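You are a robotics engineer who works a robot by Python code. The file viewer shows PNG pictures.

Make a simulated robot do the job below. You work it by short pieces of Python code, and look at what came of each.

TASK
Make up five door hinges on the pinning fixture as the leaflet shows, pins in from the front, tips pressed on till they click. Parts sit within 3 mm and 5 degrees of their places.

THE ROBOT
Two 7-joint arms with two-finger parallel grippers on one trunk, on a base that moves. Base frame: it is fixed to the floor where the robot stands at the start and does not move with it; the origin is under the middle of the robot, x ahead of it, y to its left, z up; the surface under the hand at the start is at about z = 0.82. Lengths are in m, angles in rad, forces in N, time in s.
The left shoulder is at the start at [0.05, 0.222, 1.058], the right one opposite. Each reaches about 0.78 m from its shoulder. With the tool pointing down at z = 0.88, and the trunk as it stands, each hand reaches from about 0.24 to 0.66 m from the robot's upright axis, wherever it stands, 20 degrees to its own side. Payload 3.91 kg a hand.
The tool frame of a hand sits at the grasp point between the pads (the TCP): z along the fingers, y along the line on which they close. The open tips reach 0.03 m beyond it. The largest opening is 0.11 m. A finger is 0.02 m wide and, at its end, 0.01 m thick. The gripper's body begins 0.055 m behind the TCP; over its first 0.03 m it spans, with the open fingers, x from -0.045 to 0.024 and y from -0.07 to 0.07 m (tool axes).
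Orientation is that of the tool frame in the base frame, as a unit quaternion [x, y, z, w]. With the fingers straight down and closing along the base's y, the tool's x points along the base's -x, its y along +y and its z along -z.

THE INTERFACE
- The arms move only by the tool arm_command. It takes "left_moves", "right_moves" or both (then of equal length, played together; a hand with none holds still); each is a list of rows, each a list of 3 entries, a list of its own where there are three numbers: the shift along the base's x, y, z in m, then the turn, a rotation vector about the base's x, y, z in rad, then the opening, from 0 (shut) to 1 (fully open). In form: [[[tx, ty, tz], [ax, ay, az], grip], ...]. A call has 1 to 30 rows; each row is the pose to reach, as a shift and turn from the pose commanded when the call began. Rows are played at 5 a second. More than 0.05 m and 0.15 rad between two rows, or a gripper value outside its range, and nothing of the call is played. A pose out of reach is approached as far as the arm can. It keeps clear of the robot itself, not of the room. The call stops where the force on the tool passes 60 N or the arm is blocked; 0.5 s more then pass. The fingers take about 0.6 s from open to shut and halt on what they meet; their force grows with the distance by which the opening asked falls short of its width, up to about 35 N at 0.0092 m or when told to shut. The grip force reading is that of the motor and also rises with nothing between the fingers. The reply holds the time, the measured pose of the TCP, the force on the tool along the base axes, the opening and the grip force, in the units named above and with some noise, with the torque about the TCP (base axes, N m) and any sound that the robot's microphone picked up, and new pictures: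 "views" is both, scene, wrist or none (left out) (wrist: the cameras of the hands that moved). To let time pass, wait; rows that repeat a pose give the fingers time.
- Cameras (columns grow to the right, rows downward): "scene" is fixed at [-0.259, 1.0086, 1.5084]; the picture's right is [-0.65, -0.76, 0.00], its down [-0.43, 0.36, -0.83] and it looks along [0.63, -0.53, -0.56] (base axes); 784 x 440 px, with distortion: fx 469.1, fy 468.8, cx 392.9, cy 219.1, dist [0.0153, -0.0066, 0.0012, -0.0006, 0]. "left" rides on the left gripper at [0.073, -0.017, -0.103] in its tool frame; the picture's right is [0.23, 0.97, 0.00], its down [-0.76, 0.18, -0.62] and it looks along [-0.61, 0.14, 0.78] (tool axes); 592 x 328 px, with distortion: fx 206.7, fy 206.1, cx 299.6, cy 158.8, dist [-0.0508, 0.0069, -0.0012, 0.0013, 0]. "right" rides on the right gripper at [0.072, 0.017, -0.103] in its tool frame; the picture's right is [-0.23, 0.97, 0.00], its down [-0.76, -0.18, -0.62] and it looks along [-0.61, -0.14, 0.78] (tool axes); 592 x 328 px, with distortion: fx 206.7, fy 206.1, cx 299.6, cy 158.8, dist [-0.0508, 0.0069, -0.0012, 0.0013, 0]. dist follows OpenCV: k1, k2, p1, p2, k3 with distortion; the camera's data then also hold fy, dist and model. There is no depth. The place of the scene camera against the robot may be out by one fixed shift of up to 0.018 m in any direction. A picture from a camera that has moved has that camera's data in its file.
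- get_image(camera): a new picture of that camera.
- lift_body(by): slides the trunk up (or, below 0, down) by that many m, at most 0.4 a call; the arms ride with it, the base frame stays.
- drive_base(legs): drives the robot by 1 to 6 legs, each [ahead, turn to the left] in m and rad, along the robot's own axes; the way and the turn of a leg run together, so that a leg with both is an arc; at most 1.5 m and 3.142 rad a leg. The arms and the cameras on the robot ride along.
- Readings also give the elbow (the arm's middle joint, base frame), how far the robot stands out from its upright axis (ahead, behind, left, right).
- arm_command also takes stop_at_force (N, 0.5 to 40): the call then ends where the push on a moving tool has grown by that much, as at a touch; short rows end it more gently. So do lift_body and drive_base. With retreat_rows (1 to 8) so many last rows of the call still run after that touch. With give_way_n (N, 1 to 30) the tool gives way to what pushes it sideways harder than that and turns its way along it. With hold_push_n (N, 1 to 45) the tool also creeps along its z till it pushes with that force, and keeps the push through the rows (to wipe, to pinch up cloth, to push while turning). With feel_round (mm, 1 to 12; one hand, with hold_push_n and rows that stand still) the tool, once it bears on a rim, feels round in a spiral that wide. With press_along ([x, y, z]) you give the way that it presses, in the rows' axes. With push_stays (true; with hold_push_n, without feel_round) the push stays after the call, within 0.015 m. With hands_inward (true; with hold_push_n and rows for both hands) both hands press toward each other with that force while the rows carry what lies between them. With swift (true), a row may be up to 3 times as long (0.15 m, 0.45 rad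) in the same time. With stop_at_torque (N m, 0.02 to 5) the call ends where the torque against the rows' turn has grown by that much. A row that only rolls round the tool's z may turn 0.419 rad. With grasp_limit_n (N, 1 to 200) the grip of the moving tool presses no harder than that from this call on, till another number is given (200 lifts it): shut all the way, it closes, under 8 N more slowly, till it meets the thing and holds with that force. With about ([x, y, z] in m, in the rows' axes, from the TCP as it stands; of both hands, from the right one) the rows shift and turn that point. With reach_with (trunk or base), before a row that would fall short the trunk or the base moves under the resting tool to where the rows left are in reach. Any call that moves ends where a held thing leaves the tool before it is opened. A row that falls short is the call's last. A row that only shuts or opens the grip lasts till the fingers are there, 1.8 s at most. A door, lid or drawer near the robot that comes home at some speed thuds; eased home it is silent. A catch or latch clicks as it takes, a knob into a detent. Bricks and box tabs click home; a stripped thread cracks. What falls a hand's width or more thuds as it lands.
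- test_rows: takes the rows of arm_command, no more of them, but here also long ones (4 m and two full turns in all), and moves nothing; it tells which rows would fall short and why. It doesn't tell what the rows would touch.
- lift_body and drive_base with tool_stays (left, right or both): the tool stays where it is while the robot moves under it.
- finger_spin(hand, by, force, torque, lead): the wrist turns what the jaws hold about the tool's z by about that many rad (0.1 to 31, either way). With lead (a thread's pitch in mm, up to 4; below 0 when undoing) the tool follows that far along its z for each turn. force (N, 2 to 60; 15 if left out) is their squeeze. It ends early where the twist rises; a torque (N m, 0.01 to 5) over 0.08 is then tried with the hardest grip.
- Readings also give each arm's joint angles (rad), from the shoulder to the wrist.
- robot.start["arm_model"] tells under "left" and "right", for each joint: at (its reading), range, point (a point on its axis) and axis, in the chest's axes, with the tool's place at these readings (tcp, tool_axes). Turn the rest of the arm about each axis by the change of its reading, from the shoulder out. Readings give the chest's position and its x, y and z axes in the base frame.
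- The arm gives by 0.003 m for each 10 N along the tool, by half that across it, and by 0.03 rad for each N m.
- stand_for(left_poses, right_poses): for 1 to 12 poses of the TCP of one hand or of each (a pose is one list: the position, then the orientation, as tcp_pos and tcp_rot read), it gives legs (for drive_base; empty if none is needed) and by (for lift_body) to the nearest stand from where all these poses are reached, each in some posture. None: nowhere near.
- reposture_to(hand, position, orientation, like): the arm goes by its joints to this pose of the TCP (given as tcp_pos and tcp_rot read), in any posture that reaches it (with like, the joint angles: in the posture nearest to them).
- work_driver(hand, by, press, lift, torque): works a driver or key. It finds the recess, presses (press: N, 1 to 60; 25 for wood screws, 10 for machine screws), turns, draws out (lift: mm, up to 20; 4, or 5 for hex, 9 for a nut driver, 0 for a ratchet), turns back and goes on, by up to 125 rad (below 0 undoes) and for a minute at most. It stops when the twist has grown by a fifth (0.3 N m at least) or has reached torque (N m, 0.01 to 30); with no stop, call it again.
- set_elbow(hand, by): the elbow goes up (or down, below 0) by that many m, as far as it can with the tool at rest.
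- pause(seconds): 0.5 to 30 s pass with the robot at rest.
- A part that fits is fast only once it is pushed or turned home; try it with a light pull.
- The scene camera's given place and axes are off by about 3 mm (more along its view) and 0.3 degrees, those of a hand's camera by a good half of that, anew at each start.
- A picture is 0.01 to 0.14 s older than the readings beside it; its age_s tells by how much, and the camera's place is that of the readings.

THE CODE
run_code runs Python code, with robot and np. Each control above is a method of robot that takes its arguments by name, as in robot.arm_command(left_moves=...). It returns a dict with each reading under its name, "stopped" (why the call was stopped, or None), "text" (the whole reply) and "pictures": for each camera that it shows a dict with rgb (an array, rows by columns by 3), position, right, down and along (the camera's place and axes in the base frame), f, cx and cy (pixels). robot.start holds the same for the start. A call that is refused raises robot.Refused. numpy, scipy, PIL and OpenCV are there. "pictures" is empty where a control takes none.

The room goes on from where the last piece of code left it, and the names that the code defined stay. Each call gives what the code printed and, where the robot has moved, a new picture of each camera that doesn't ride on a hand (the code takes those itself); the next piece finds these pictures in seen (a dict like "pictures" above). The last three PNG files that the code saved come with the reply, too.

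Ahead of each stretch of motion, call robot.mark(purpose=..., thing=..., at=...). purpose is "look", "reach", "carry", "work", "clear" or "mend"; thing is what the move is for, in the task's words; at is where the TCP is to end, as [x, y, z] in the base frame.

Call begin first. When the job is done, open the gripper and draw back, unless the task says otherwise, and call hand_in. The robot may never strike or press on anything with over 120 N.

Request:
begin()

```text
The code runs in /workdir/runs/start0.
time_s: 0.0
left_tcp_pos: [0.3168, 0.4424, 1.0791]
left_tcp_rot: [0.0, 1.0, 0.001, 0.001]
left_wrist_force: [0.8, -0.5, 0.3]
left_moment: [0.0, 0.02, 0.03]
left_width: 0.1101
left_finger_force: 0.0
left_joint angles: [0.215, 2.056, 0.098, 1.754, 2.108, -1.778, 0.213]
left_elbow: [0.0396, 0.4849, 1.2007]
right_tcp_pos: [0.3996, 0.0546, 1.0879]
right_tcp_rot: [0.0, 1.0, 0.0, 0.0]
right_wrist_force: [0.4, -0.2, 0.8]
right_moment: [0.01, 0.01, 0.01]
right_width: 0.1103
right_finger_force: 0.1
right_joint angles: [1.868, -0.026, -1.187, 1.255, 1.759, -2.011, 1.382]
right_elbow: [0.3328, -0.1933, 1.1528]
trunk travel left (down, up): [-0.3, 0.182]
robot x, y, heading: [0.0021, 0.0028, -0.0]
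stands out: [0.445, 0.293, 0.551, 0.293]
chest position: [-0.0002, 0.0002, 1.058]
chest axes: [[1.0, 0.0, 0.0], [0.0, 1.0, 0.0], [0.0, 0.0, 1.0]]
at 0 s; pictures: scene
```

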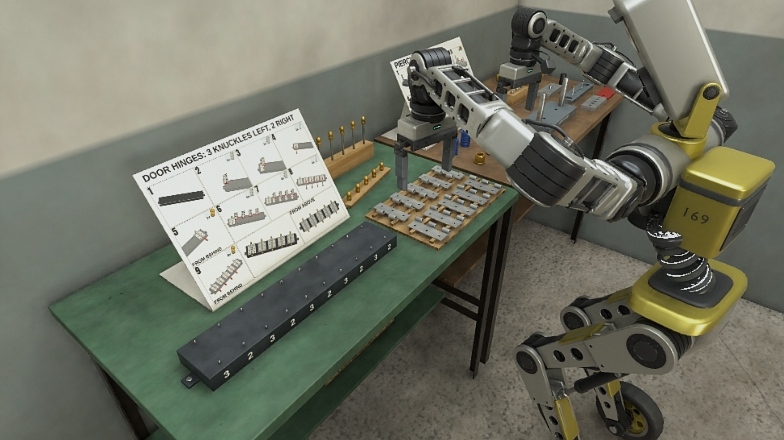

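```python
import cv2, json
from PIL import Image
print(robot.start.keys())
print(robot.start['text'] if 'text' in robot.start else '')
print(robot.start['arm_model'])
P={}
for c in ['scene','left','right']:
    r=robot.get_image(camera=c)
    p=r['pictures'][c]
    P[c]=p
    print(c,{k:v for k,v in p.items() if k!='rgb'})
    im=Image.fromarray(p['rgb']); 
    im.resize((im.width*2,im.height*2),Image.LANCZOS).save(f'{c}.png')
```

```text
dict_keys(['stopped', 'text', 'time_s', 'left_tcp_pos', 'left_tcp_rot', 'left_wrist_force', 'left_moment', 'left_width', 'left_finger_force', 'left_joint angles', 'left_elbow', 'right_tcp_pos', 'right_tcp_rot', 'right_wrist_force', 'right_moment', 'right_width', 'right_finger_force', 'right_joint angles', 'right_elbow', 'trunk travel left (down, up)', 'robot x, y, heading', 'stands out', 'chest position', 'chest axes', 'pictures', 'arm_model'])
time_s: 0.0
left_tcp_pos: [0.3168, 0.4424, 1.0791]
left_tcp_rot: [0.0, 1.0, 0.001, 0.001]
left_wrist_force: [0.8, -0.5, 0.3]
left_moment: [0.0, 0.02, 0.03]
left_width: 0.1101
left_finger_force: 0.0
left_joint angles: [0.215, 2.056, 0.098, 1.754, 2.108, -1.778, 0.213]
left_elbow: [0.0396, 0.4849, 1.2007]
right_tcp_pos: [0.3996, 0.0546, 1.0879]
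right_tcp_rot: [0.0, 1.0, 0.0, 0.0]
right_wrist_force: [0.4, -0.2, 0.8]
right_moment: [0.01, 0.01, 0.01]
right_width: 0.1103
right_finger_force: 0.1
right_joint angles: [1.868, -0.026, -1.187, 1.255, 1.759, -2.011, 1.382]
right_elbow: [0.3328, -0.1933, 1.1528]
trunk travel left (down, up): [-0.3, 0.182]
robot x, y, heading: [0.0021, 0.0028, -0.0]
stands out: [0.445, 0.293, 0.551, 0.293]
chest position: [-0.0002, 0.0002, 1.058]
chest axes: [[1.0, 0.0, 0.0], [0.0, 1.0, 0.0], [0.0, 0.0, 1.0]]
{'left': {'at': [0.21485, 2.05652, 0.09704, 1.75458, 2.10871, -1.77867, 0.21328], 'range': [[-1.15192, 2.96706], [-0.40143, 2.56563], [-2.56563, 2.56563], [0.03491, 2.51327], [-2.86234, 2.86234], [-2.00713, 2.00713], [-3.00197, 3.00197]], 'point': [[0.05, 0.1578, 0.0], [0.05, 0.2222, 0.0], [0.0411, 0.3012, 0.0407], [0.0395, 0.4845, 0.1416], [0.1291, 0.4828, 0.1708], [0.3164, 0.4424, 0.2115], [0.3165, 0.4425, 0.1565]], 'axis': [[0.0, -1.0, 0.0], [0.977, 0.0, 0.2131], [0.0995, -0.8844, -0.4561], [0.2823, 0.4646, -0.8393], [-0.9563, 0.2061, -0.2075], [-0.2104, -0.9776, -0.0015], [-0.0014, -0.0012, 1.0]], 'slides': [False, False, False, False, False, False, False], 'tcp': [0.3167, 0.4426, 0.0215], 'tool_axes': [[-1.0, -0.0012, -0.0014], [-0.0012, 1.0, 0.0012], [0.0014, 0.0012, -1.0]]}, 'right': {'at': [1.86785, -0.02653, -1.18595, 1.25507, 1.75859, -2.00992, 1.38178], 'range': [[-1.15192, 2.96706], [-0.40143, 2.56563], [-2.56563, 2.56563], [0.03491, 2.51327], [-2.86234, 2.86234], [-2.00713, 2.00713], [-3.00197, 3.00197]], 'point': [[0.05, -0.1578, 0.0], [0.05, -0.2222, 0.0], [0.1353, -0.2199, 0.0261], [0.3318, -0.1958, 0.0941], [0.3665, -0.1191, 0.1367], [0.3998, 0.0549, 0.22], [0.3998, 0.0549, 0.165]], 'axis': [[0.0, -1.0, 0.0], [0.2928, 0.0, -0.9562], [0.9558, 0.0265, 0.2927], [-0.2619,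 -0.3752, 0.8892], [0.1701, 0.889, 0.4252], [0.9822, -0.1879, 0.0], [0.0, 0.0, -1.0]], 'slides': [False, False, False, False, False, False, False], 'tcp': [0.3998, 0.0549, 0.03], 'tool_axes': [[-1.0, 0.0001, 0.0], [0.0001, 1.0, 0.0], [0.0, 0.0, -1.0]]}}
scene {'position': array([-0.259 ,  1.0086,  1.5084]), 'right': array([-0.6458, -0.7635,  0.    ]), 'down': array([-0.4277,  0.3618, -0.8284]), 'along': array([ 0.6325, -0.5349, -0.5602]), 'f': 469.1, 'cx': 392.9, 'cy': 219.1, 'fy': 468.8, 'dist': array([ 0.0153, -0.0066,  0.0012, -0.0006,  0.    ]), 'model': 'radial', 'age_s': 0.094}
left {'position': array([0.2449, 0.4252, 1.1823]), 'right': array([-0.2284,  0.9736,  0.001 ]), 'down': array([0.7606, 0.1778, 0.6245]), 'along': array([ 0.6079,  0.1434, -0.781 ]), 'f': 206.7, 'cx': 299.6, 'cy': 158.8, 'fy': 206.1, 'dist': array([-0.0508,  0.0069, -0.0012,  0.0013,  0.    ]), 'model': 'radial', 'age_s': 0.084}
right {'position': array([0.3283, 0.0717, 1.1917]), 'right': array([ 2.269e-01,  9.739e-01, -3.000e-04]), 'down': array([ 0.7611, -0.1772,  0.6239]), 'along': array([ 0.6076, -0.1419, -0.7814]), 'f': 206.7, 'cx': 299.6, 'cy': 158.8, 'fy': 206.1, 'dist': array([-0.0508,  0.0069, -0.0012,  0.0013,  0.    ]), 'model': 'radial', 'age_s': 0.101}
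at 0 s; pictures: scene.png, left.png, right.png
```

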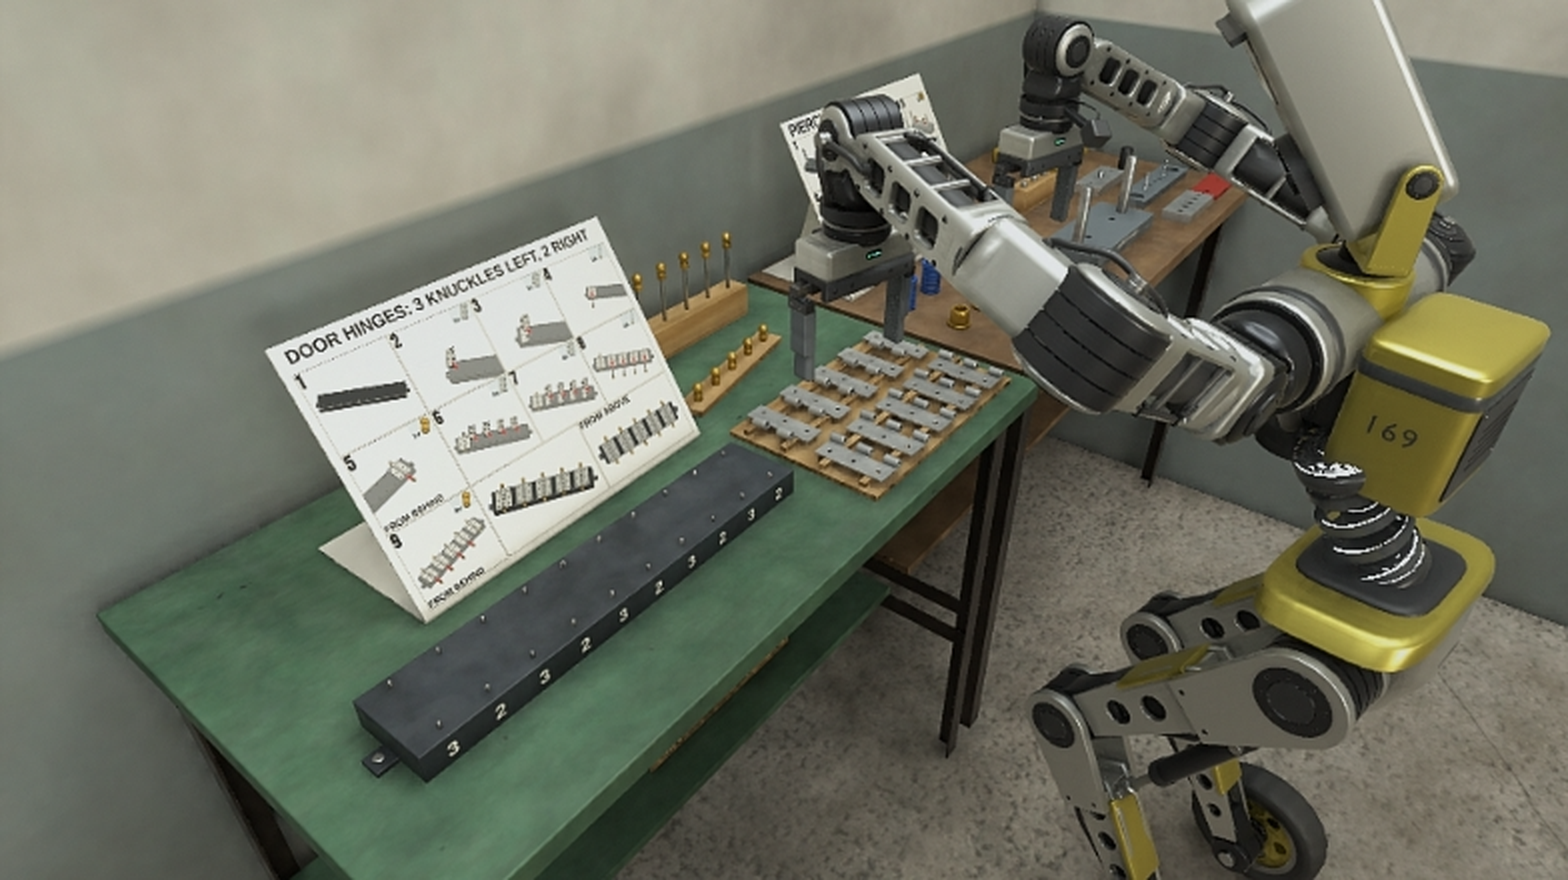

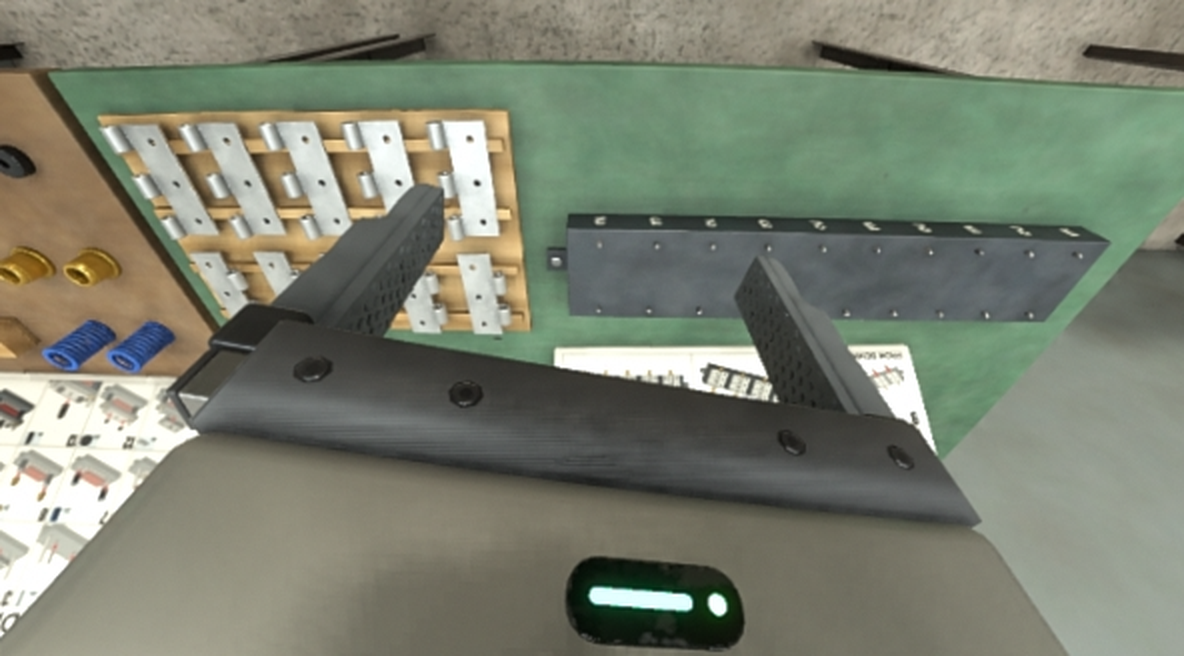

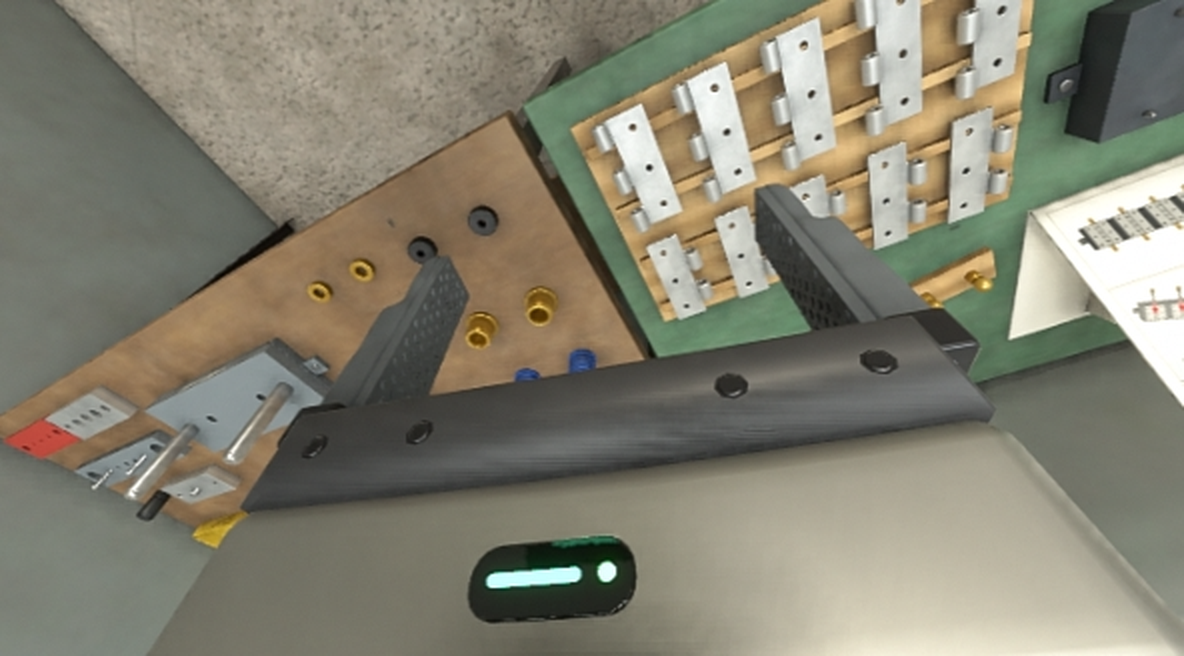

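```python
def avg(cam,n=8):
    ps=[robot.get_image(camera=cam)['pictures'][cam] for _ in range(n)]
    p=dict(ps[-1]); p['rgb']=np.mean([q['rgb'].astype(float) for q in ps],0)
    for k in ['position','right','down','along']:
        p[k]=np.mean([q[k] for q in ps],0)
    return p
def crop(p,x0,y0,x1,y1,s,name):
    a=p['rgb'] if isinstance(p,dict) else p
    im=Image.fromarray(np.clip(a,0,255).astype(np.uint8)[y0:y1,x0:x1])
    im.resize((int(im.width*s),int(im.height*s)),Image.BICUBIC).save(name)
S0=avg('scene',12); L0=avg('left',8); R0=avg('right',8)
# rectified leaflet
src=np.float32([[133,174.5],[299,108],[350,217],[213,311]])
W,H=1500,1050
M=cv2.getPerspectiveTransform(src,np.float32([[0,0],[W,0],[W,H],[0,H]]))
w=cv2.warpPerspective(S0['rgb'].astype(np.float32),M,(W,H),flags=cv2.INTER_CUBIC)
Image.fromarray(np.clip(w,0,255).astype(np.uint8)).save('leaf.png')
crop(S0,300,100,520,260,7,'parts.png')
crop(S0,165,210,410,400,6,'fix.png')
```

```text
at 0 s; pictures: leaf.png, parts.png, fix.png
```

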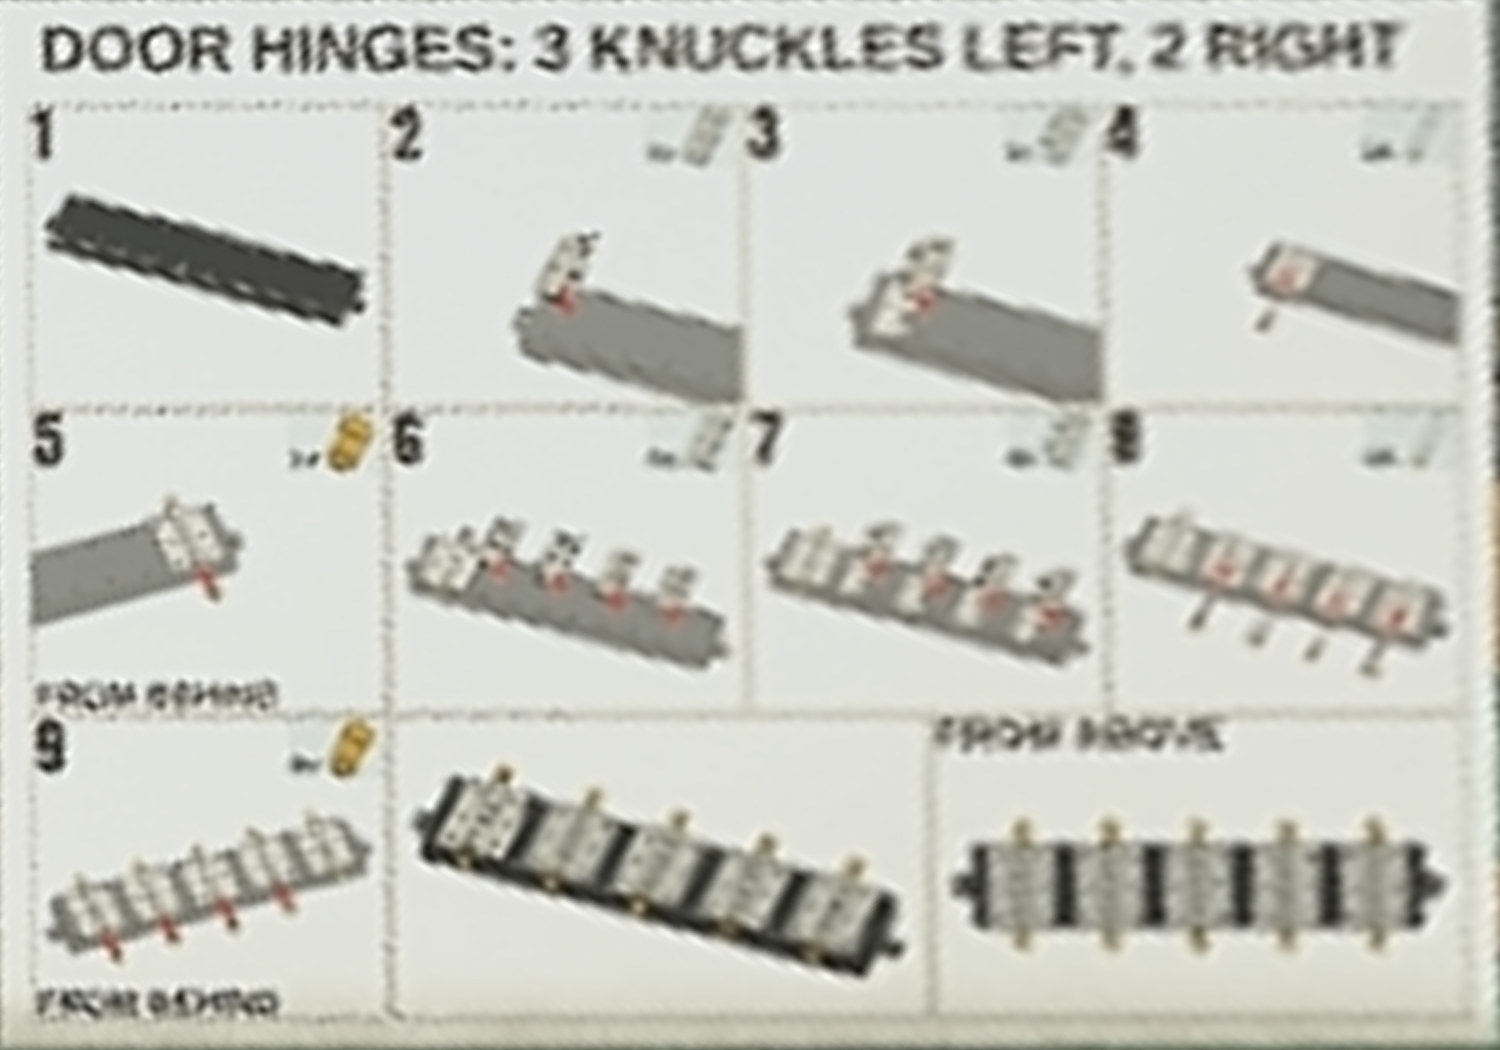

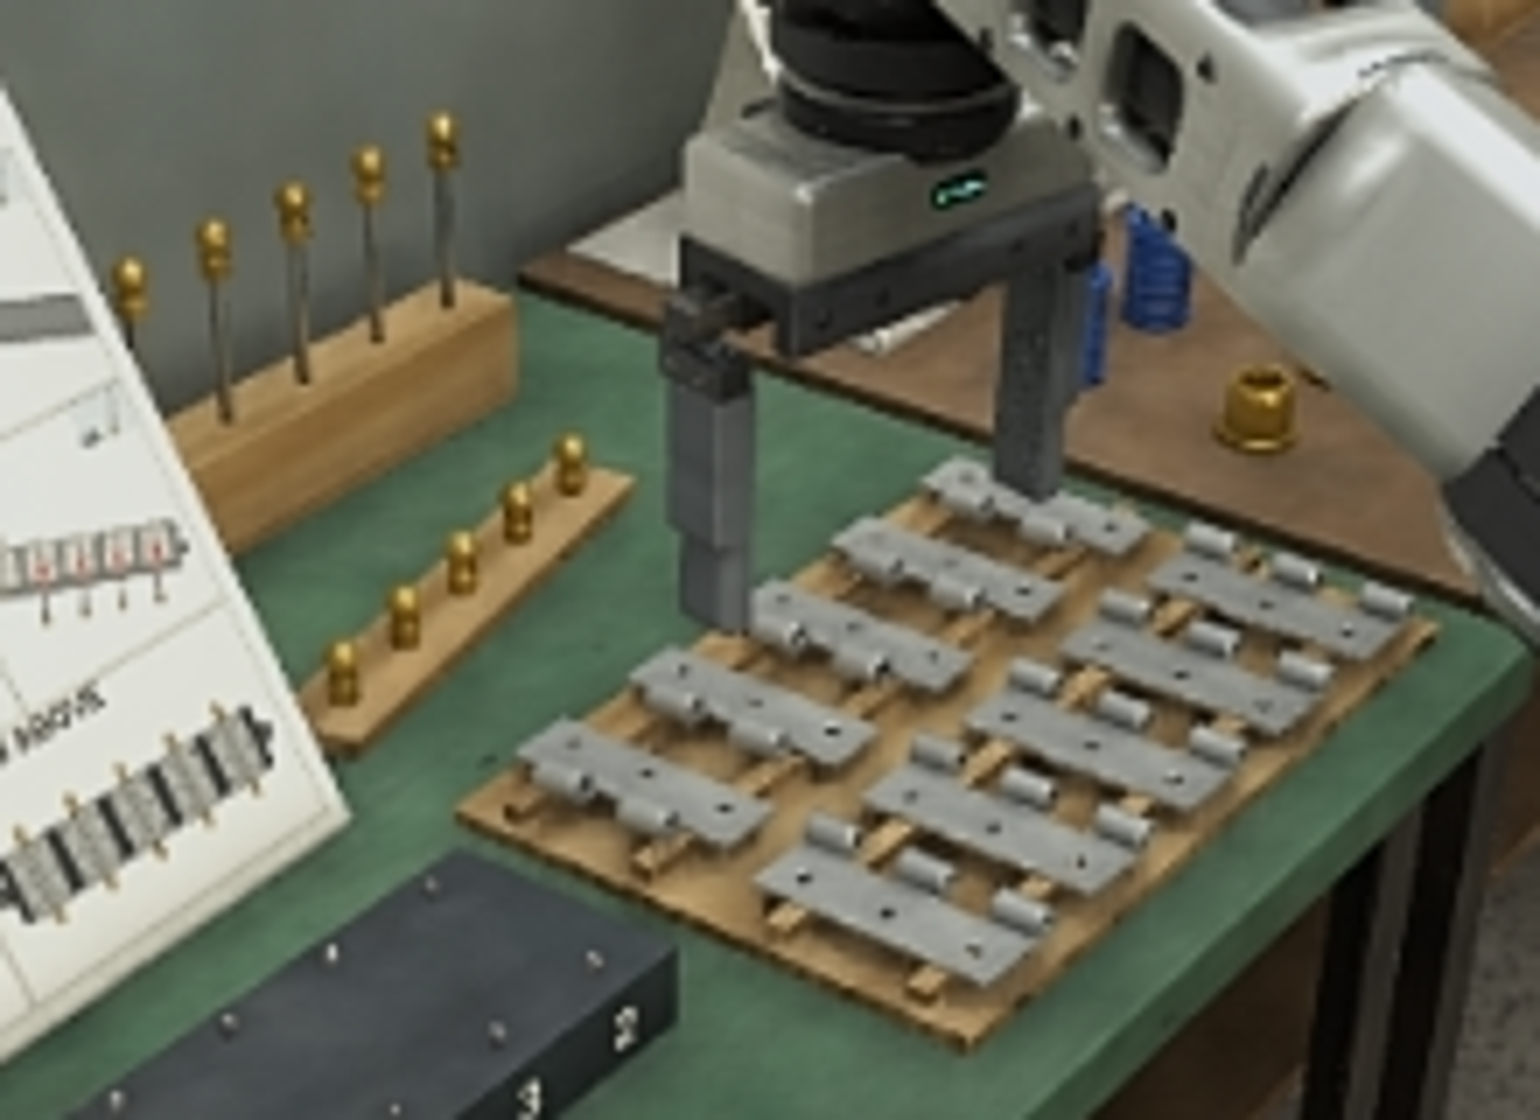

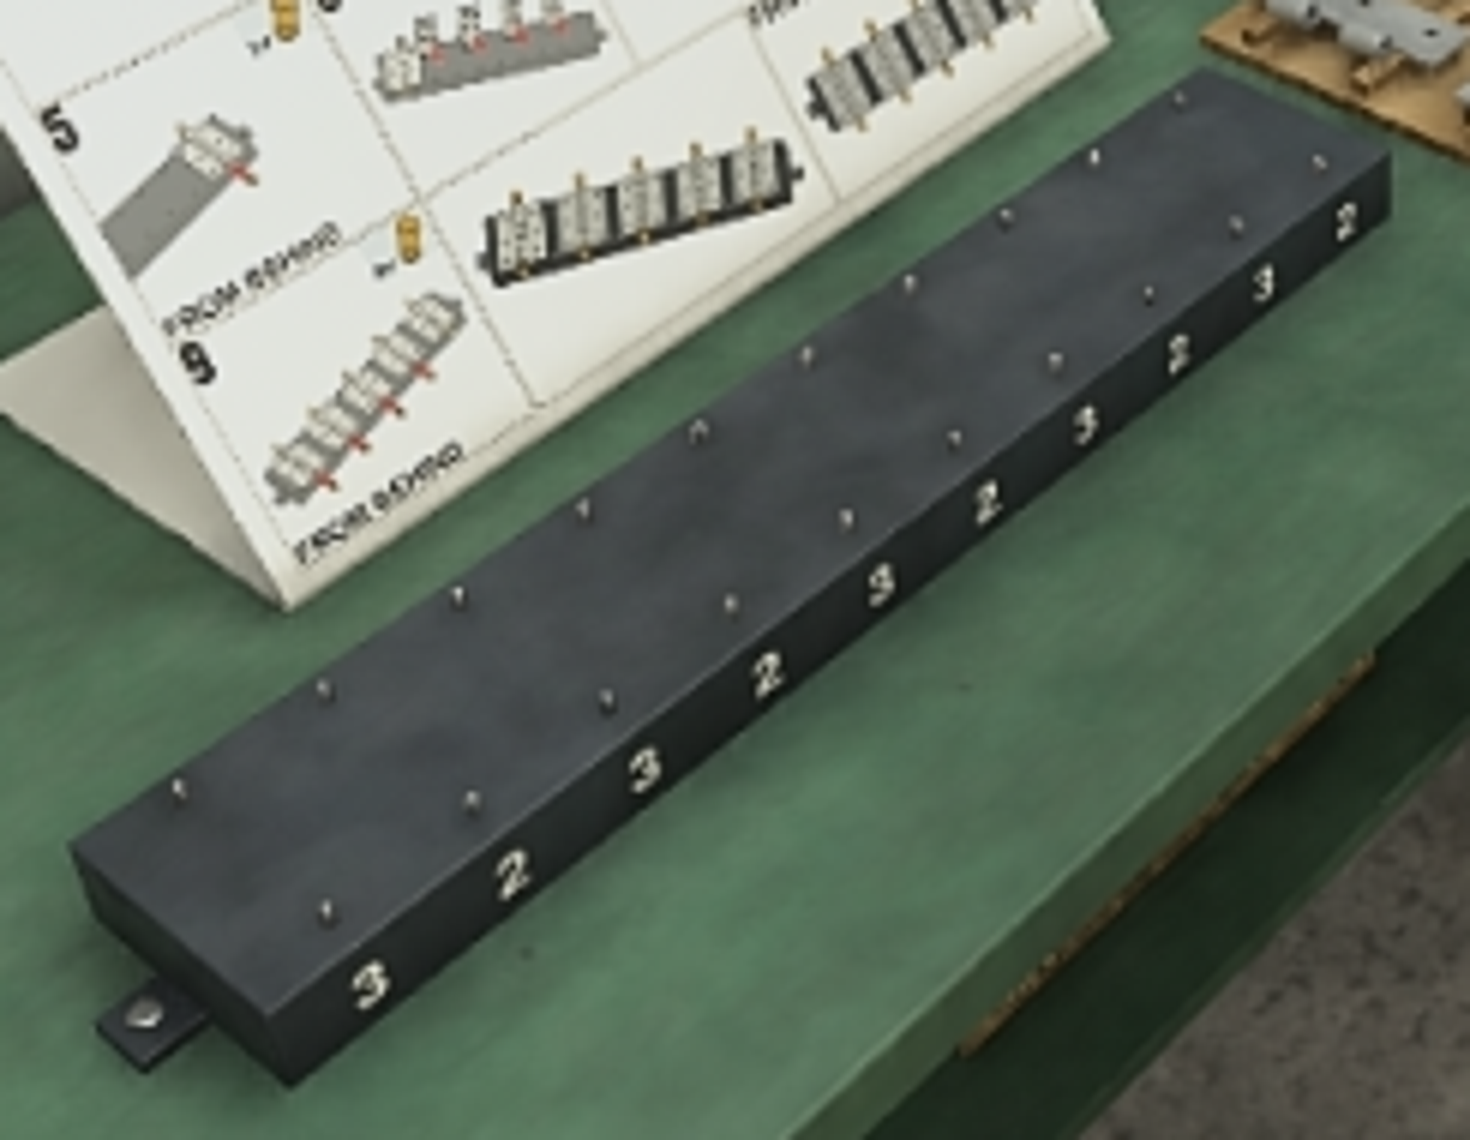

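```python
from scipy.spatial.transform import Rotation as Rot
from scipy.optimize import least_squares
np.set_printoptions(precision=4,suppress=True,linewidth=160)
def Kof(p): return np.array([[p['f'],0,p['cx']],[0,p['fy'],p['cy']],[0,0,1.]])
def Rof(p):
    R=np.array([p['right'],p['down'],p['along']],float).T
    u,s,vt=np.linalg.svd(R); return u@vt
def ray(p,uv):
    uv=np.array(uv,float).reshape(-1,1,2)
    n=cv2.undistortPointsIter(uv,Kof(p),np.array(p['dist'],float),None,None,(cv2.TERM_CRITERIA_COUNT|cv2.TERM_CRITERIA_EPS,50,1e-10)).reshape(-1,2)
    d=np.c_[n,np.ones(len(n))]@Rof(p).T
    return d/np.linalg.norm(d,axis=1)[:,None]
def onz(p,uv,z):
    d=ray(p,uv); o=np.array(p['position'])
    t=(z-o[2])/d[:,2]
    return o+d*t[:,None]
def proj(p,X):
    X=np.array(X,float).reshape(-1,3)
    c=(X-p['position'])@Rof(p)
    x=c[:,0]/c[:,2]; y=c[:,1]/c[:,2]
    k1,k2,p1,p2,k3=p['dist']; r2=x*x+y*y
    g=1+k1*r2+k2*r2*r2+k3*r2**3
    xd=x*g+2*p1*x*y+p2*(r2+2*x*x); yd=y*g+p1*(r2+2*y*y)+2*p2*x*y
    return np.c_[p['f']*xd+p['cx'],p['fy']*yd+p['cy']]
def tri(obs):
    A=np.zeros((3,3));b=np.zeros(3)
    for p,uv in obs:
        d=ray(p,uv)[0]; M=np.eye(3)-np.outer(d,d); A+=M; b+=M@p['position']
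    X=np.linalg.solve(A,b)
    return X,[np.round(proj(p,X)[0]-uv,2) for p,uv in obs]
def c2p(x,y,x0,y0,s): return (x0+(x+.5)/s-.5,y0+(y+.5)/s-.5)
crop(L0,20,30,300,180,5.5,'l1.png')
crop(L0,260,80,570,190,5,'l2.png')
crop(R0,270,0,592,180,5,'r1.png')
```

```text
at 0 s; pictures: l1.png, l2.png, r1.png
```

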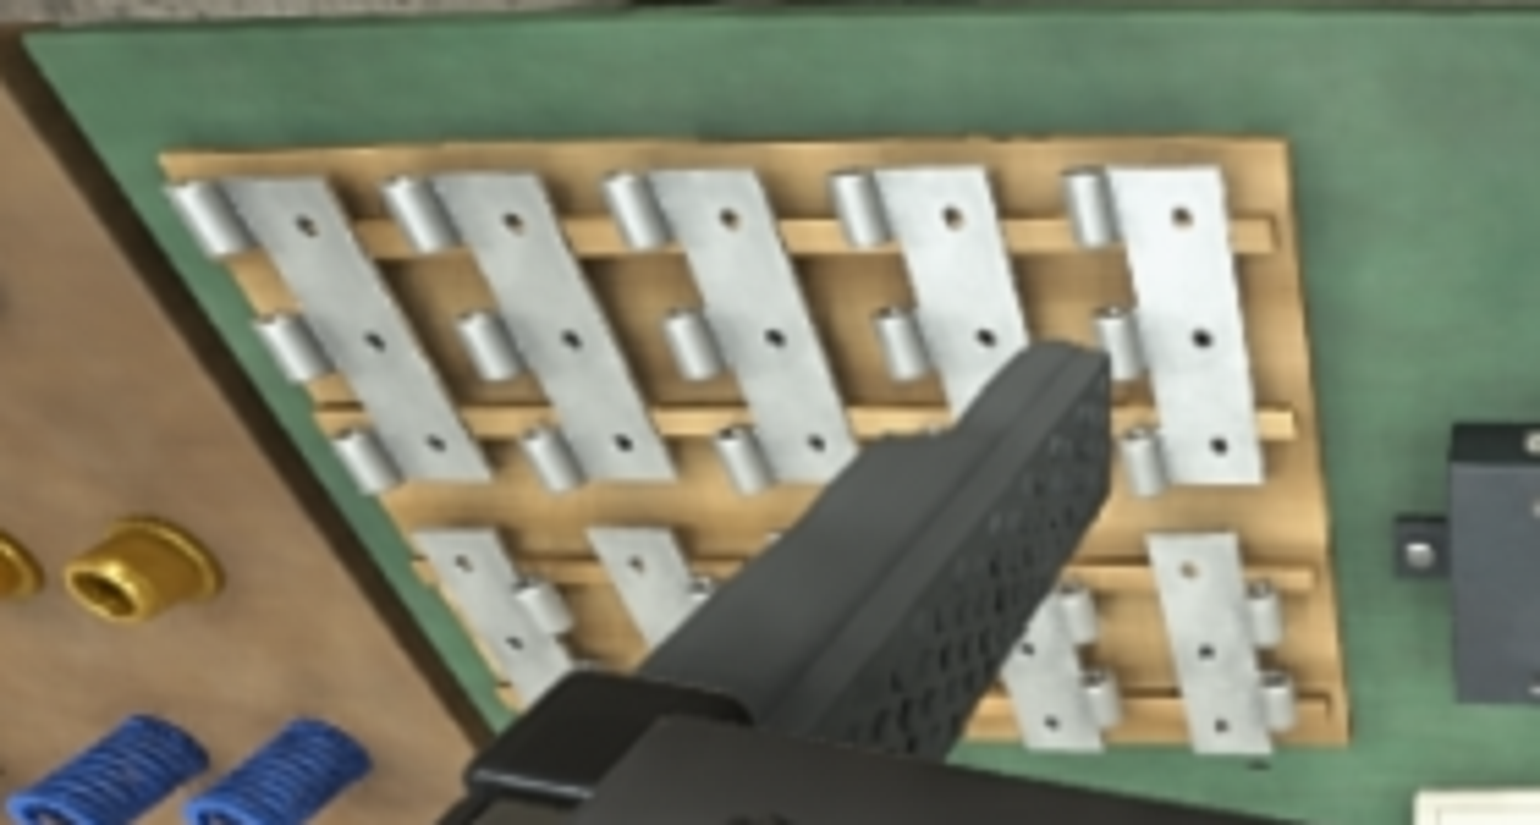

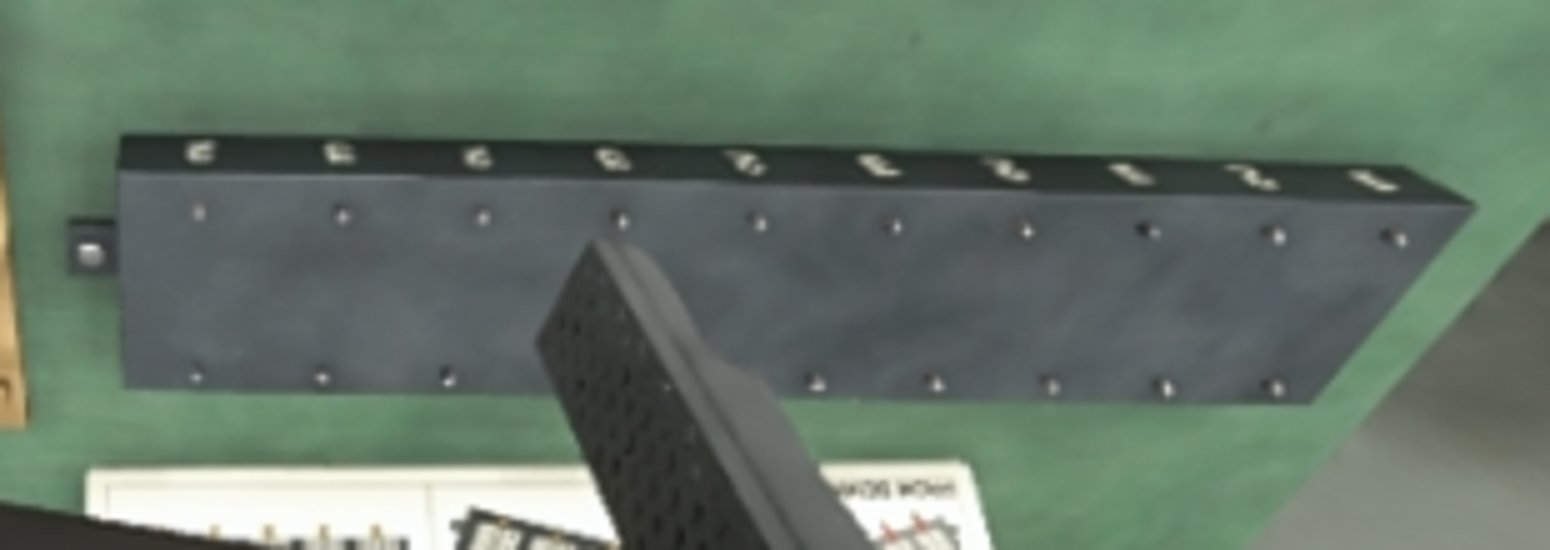

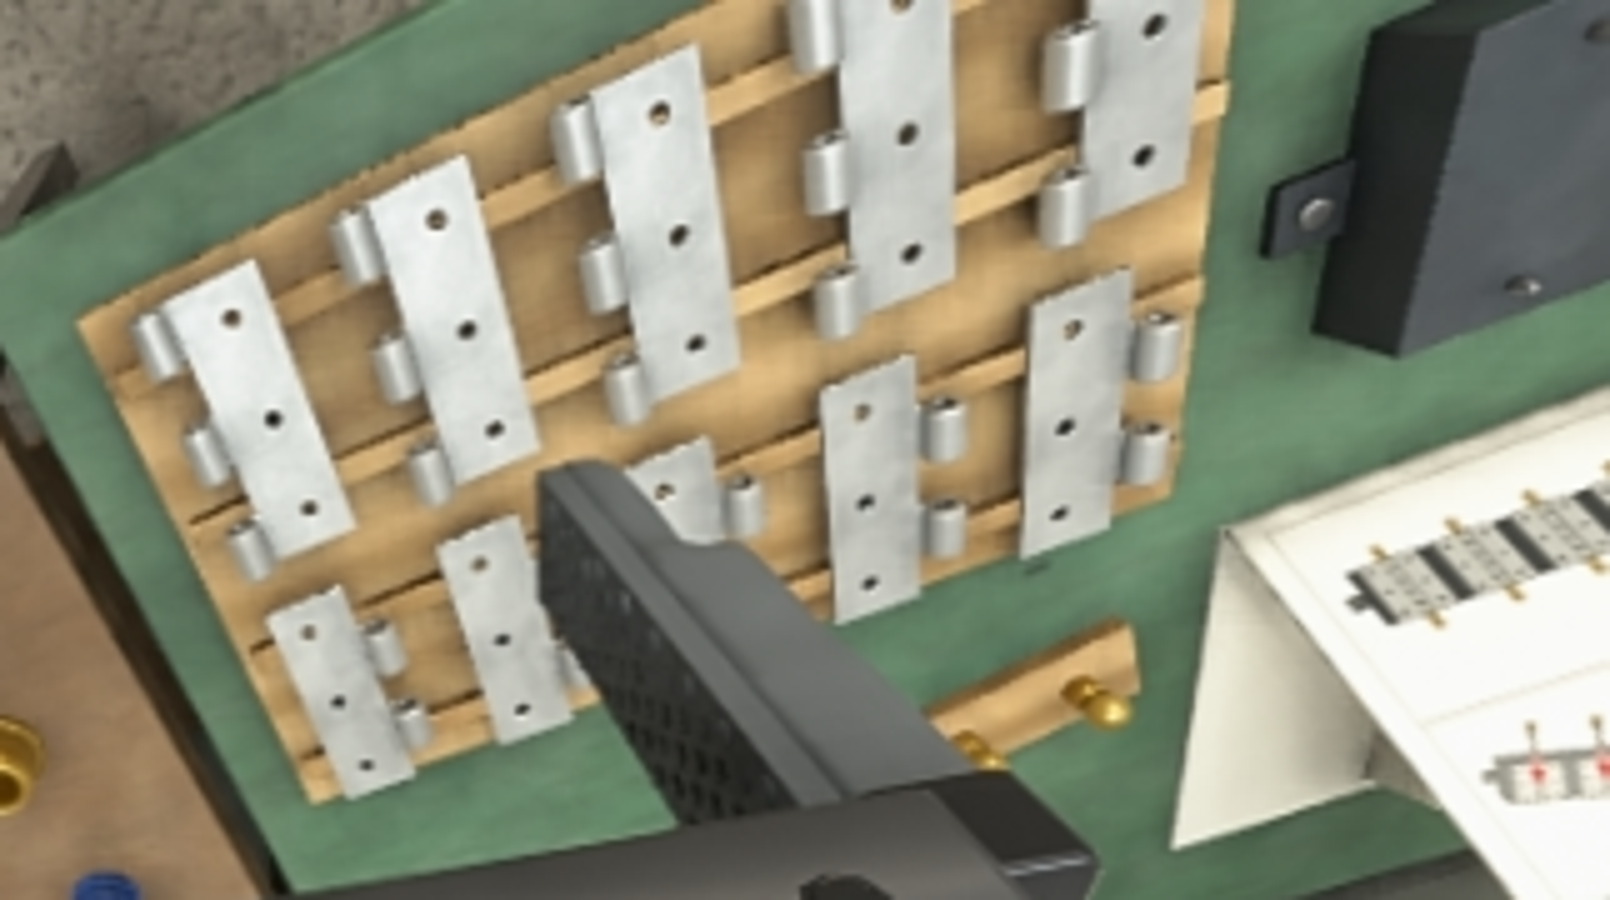

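```python
Lc={'A0':[(1181,216),(1202,338),(1218,444)],'A1':[(952,216),(986,337),None],'A2':[(728,216),(775,338),(817,442)],'A3':[(513,220),(571,339),(623,442)],'A4':[(307,224),(376,341),(436,442)],'B0':[(1188,569),(1206,652),(1220,725)],'B1':[None,(1027,649),(1051,722)],'B2':[None]*3,'B3':[(636,563),None,None],'B4':[(463,563),(514,642),None]}
Rc={'A0':[None,(1155,24),(1143,156)],'A1':[None,(907,133),(910,252)],'A2':[(659,112),(679,235),(696,343)],'A3':[(436,218),(466,329),(494,429)],'A4':[(232,317),(273,418),(309,508)],'B0':[(1073,328),(1065,426),(1059,513)],'B1':[(862,411),(866,502),(870,582)],'B2':[(664,490),None,None],'B3':[(479,564),(502,639),(522,709)],'B4':[(308,632),(339,702),(366,765)]}
Sc={'A0':[(974,948),(887,912),(804,877)],'A1':[(1081,861),(993,828),(910,796)],'A2':[(1178,778),(1091,745),(1009,716)],'A3':[(1267,705),(1182,674),(1103,644)],'A4':[(1347,632),(1266,604),(1189,577)],'B0':[(724,807),(647,773),(574,744)],'B1':[(834,731),(756,700),(683,671)],'B2':[(933,657),(853,627),(781,599)],'B3':[(1024,591),None,(875,537)],'B4':[(1110,527),None,None]}
for k in Lc:
    for i in range(3):
        if Lc[k][i] and Rc[k][i]:
            X,e=tri([(L0,c2p(*Lc[k][i],20,30,5.5)),(R0,c2p(*Rc[k][i],270,0,5))])
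            s=None
            if Sc[k][i]: s=proj(S0,X)[0]-c2p(*Sc[k][i],300,100,7)
            print(k,i,X,e,s)
```

```text
A0 1 [0.394  0.3521 0.8353] [array([0.01, 0.1 ]), array([-0.02, -0.12])] [-0.6743  6.0016]
A0 2 [0.4293 0.3594 0.8356] [array([0.02, 0.23]), array([-0.07, -0.26])] [-0.7944  5.5777]
A1 1 [0.4085 0.2853 0.8354] [array([0.02, 0.17]), array([-0.05, -0.19])] [-0.5726  5.319 ]
A2 0 [0.3871 0.2107 0.8358] [array([0.13, 0.54]), array([-0.16, -0.59])] [-0.6628  5.3541]
A2 1 [0.4231 0.2187 0.836 ] [array([0.05, 0.25]), array([-0.08, -0.27])] [-0.5203  5.2902]
A2 2 [0.4581 0.2266 0.8358] [array([0.04, 0.27]), array([-0.1 , -0.29])] [-0.473   5.0564]
A3 0 [0.4018 0.1443 0.8359] [array([0.16, 0.5 ]), array([-0.17, -0.51])] [-0.6376  4.5705]
A3 1 [0.4375 0.1518 0.8357] [array([0.05, 0.2 ]), array([-0.07, -0.2 ])] [-0.3742  4.6405]
A3 2 [0.4729 0.1596 0.8357] [array([0.06, 0.33]), array([-0.13, -0.33])] [-0.5822  4.7452]
A4 0 [0.4166 0.0778 0.8353] [array([0.19, 0.51]), array([-0.2 , -0.48])] [-0.2536  4.7453]
A4 1 [0.4523 0.0856 0.8355] [array([0.1 , 0.32]), array([-0.13, -0.31])] [-0.3695  4.5948]
A4 2 [0.4872 0.0932 0.8358] [array([0.08, 0.38]), array([-0.15, -0.37])] [-0.4583  4.4847]
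B0 0 [0.4795 0.3519 0.8367] [array([0.  , 0.01]), array([-0.  , -0.01])] [-0.4615  5.4104]
B0 1 [0.5154 0.3598 0.8359] [array([-0.  , -0.08]), array([0.03, 0.08])] [-0.9251  5.684 ]
B0 2 [0.55   0.3671 0.8364] [array([-0.  , -0.01]), array([0.01, 0.01])] [-1.114   5.0849]
B1 1 [0.5296 0.2932 0.8363] [array([0. , 0.1]), array([-0.04, -0.11])] [-0.8937  4.8677]
B1 2 [0.5645 0.3009 0.8363] [array([0.  , 0.11]), array([-0.05, -0.11])] [-1.1021  4.7662]
B3 0 [0.5231 0.1523 0.8365] [array([0.04, 0.34]), array([-0.13, -0.33])] [-0.4596  4.1705]
B4 0 [0.5379 0.0859 0.8363] [array([0.04, 0.26]), array([-0.1 , -0.25])] [-0.4294  4.0345]
B4 1 [0.5728 0.0938 0.8366] [array([0.03, 0.37]), array([-0.14, -0.36])] None
at 0 s; pictures: none, as the robot has not moved
```

```python
pts=[];uvs=[];Hs={}
for k in Lc:
    for i in range(3):
        if Lc[k][i] and Rc[k][i]:
            X,e=tri([(L0,c2p(*Lc[k][i],20,30,5.5)),(R0,c2p(*Rc[k][i],270,0,5))]); Hs[k,i]=X
            if Sc[k][i]: pts.append(X);uvs.append(c2p(*Sc[k][i],300,100,7))
pts=np.array(pts);uvs=np.array(uvs)
# pegs: near row then far row, from right (y small) to left
LP_n=[(198,212),(342,214),(482,216),(621,219),(757,221),(892,224),(1024,228),(1148,229),(1272,233),(1393,236)]
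LP_f=[(196,374),(322,375),(448,377),None,None,(815,381),(933,382),(1049,383),(1163,385),(1272,385)]
SP_n=[(1319,162),(1236,226),(1149,294),(1055,361),(954,439),(846,519),(731,605),(607,701),(471,802),(327,913)]
SP_f=[(1180,99),(1095,158),(1005,218),(909,284),(806,356),(699,431),(584,510),(458,598),(324,690),(179,791)]
pairs=[(c2p(*a,260,80,5),c2p(*b,165,210,6)) for a,b in zip(LP_n+LP_f,SP_n+SP_f) if a]
def shifted(p,d,rv=(0,0,0)):
    q=dict(p); q['position']=p['position']+d
    R=Rot.from_rotvec(rv).as_matrix()
    for k in ['right','down','along']: q[k]=R@p[k]
    return q
def res(x):
    q=shifted(S0,x[:3],x[3:])
    r=list((proj(q,pts)-uvs).ravel())
    for a,b in pairs:
        X,e=tri([(L0,a),(q,b)]); r+=list(proj(q,X)[0]-b)
    return np.r_[r,x[:3]/0.012*.3,x[3:]/0.004*.3]
s=least_squares(res,np.zeros(6)); print(s.x,np.std(s.fun))
SX=s.x.copy(); S1=shifted(S0,s.x[:3],s.x[3:])
PG=np.array([tri([(L0,a),(S1,b)])[0] for a,b in pairs])
d=PG[9]-PG[0]; th=np.arctan2(-d[0],d[1]); print('theta',th,np.degrees(th))
d=Hs['A4',1]-Hs['A0',1]; print(np.degrees(np.arctan2(d[0],-d[1])))
TH=th
def RB(): return Rot.from_euler('z',TH).as_matrix()
def toB(X): return np.array(X)@RB()
def frB(X): return np.array(X)@RB().T
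print(toB(PG))
for k,v in Hs.items(): print(k,toB(v))
# fixture corners
for a,b in [((120,172),(1390,155)),((1475,205),(265,1013)),((1312,402),(70,848)),((124,387),(1205,66)),((122,135),(1392,215)),((1405,166),(291,1086))]:
    X,e=tri([(L0,c2p(*a,260,80,5)),(S1,c2p(*b,165,210,6))]); print('corner',toB(X),e)
```

```text
[-0.0105  0.0121 -0.0067 -0.0005 -0.0004  0.0003] 0.14107522780087844
theta 0.2177761719872641 12.477655533385379
12.356738668154259
[[0.5085 0.3641 0.8558]
 [0.5083 0.4152 0.8559]
 [0.5083 0.4652 0.8555]
 [0.5083 0.5151 0.8569]
 [0.5085 0.5655 0.8561]
 [0.5084 0.6158 0.8569]
 [0.5083 0.6658 0.8578]
 [0.5084 0.7156 0.8567]
 [0.5088 0.7659 0.8571]
 [0.5085 0.8156 0.8573]
 [0.5801 0.3641 0.8559]
 [0.5805 0.4143 0.8555]
 [0.5805 0.4646 0.8564]
 [0.5809 0.6153 0.8562]
 [0.5805 0.6649 0.8569]
 [0.5806 0.7154 0.8568]
 [0.5803 0.7653 0.8578]
 [0.5802 0.815  0.8576]]
('A0', 1) [0.4607 0.2587 0.8353]
('A0', 2) [0.4968 0.2581 0.8356]
('A1', 1) [0.4604 0.1903 0.8354]
('A2', 0) [0.4235 0.1221 0.8358]
('A2', 1) [0.4603 0.1221 0.836 ]
('A2', 2) [0.4963 0.1222 0.8358]
('A3', 0) [0.4235 0.0541 0.8359]
('A3', 1) [0.46   0.0537 0.8357]
('A3', 2) [0.4962 0.0537 0.8357]
('A4', 0) [ 0.4236 -0.014   0.8353]
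('A4', 1) [ 0.4602 -0.0141  0.8355]
('A4', 2) [ 0.4959 -0.0143  0.8358]
('B0', 0) [0.5442 0.24   0.8367]
('B0', 1) [0.581  0.24   0.8359]
('B0', 2) [0.6164 0.2396 0.8364]
('B1', 1) [0.5804 0.1719 0.8363]
('B1', 2) [0.6162 0.1719 0.8363]
('B3', 0) [0.5436 0.0357 0.8365]
('B4', 0) [ 0.5438 -0.0324  0.8363]
('B4', 1) [ 0.5796 -0.0322  0.8366]
corner [0.4957 0.3363 0.8492] [array([-0.1 , -0.35]), array([-0.23, -0.14])]
corner [0.4968 0.8447 0.8532] [array([-0.01, -0.07]), array([-0.06, -0.06])]
corner [0.5912 0.8448 0.8538] [array([-0.05, -0.34]), array([-0.28, -0.32])]
corner [0.5913 0.3349 0.8512] [array([-0.01, -0.04]), array([-0.02, -0.02])]
corner [0.4954 0.3352 0.819 ] [array([-0.11, -0.35]), array([-0.24, -0.13])]
corner [0.4957 0.8449 0.8226] [array([-0.01, -0.12]), array([-0.11, -0.1 ])]
at 0 s; pictures: none, as the robot has not moved
```

```python
crop(S0,305,105,400,215,12,'pins.png')
crop(R0,440,110,520,165,14,'tipsR.png')
def ortho(p,z,u0,u1,v0,v1,res=0.0005,name=None,grid=0.01):
    # image: up = +u, left = +v (as robot sees it)
    us=np.arange(u1,u0,-res); vs=np.arange(v1,v0,-res)
    V,U=np.meshgrid(vs,us)
    X=frB(np.c_[U.ravel(),V.ravel(),np.full(U.size,z)])
    uv=proj(p,X).astype(np.float32)
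    w=cv2.remap(p['rgb'].astype(np.float32),uv[:,0].reshape(U.shape),uv[:,1].reshape(U.shape),cv2.INTER_CUBIC)
    w=np.clip(w,0,255).astype(np.uint8).copy()
    if grid:
        for u in np.arange(np.ceil(u0/grid)*grid,u1,grid):
            y=int(round((u1-u)/res)); cv2.line(w,(0,y),(10,y),(255,255,0),1); cv2.putText(w,f'{u*1000:.0f}',(12,y+4),0,0.4,(255,255,0),1)
        for v in np.arange(np.ceil(v0/grid)*grid,v1,grid):
            x=int(round((v1-v)/res)); cv2.line(w,(x,0),(x,10),(255,255,0),1); cv2.putText(w,f'{v*1000:.0f}',(x-12,22),0,0.4,(255,255,0),1)
    if name: Image.fromarray(w).save(name)
    return w
ortho(R0,0.836,0.38,0.66,-0.07,0.31,0.00025,'o1.png');
```

```text
at 0 s; pictures: pins.png, tipsR.png, o1.png
```

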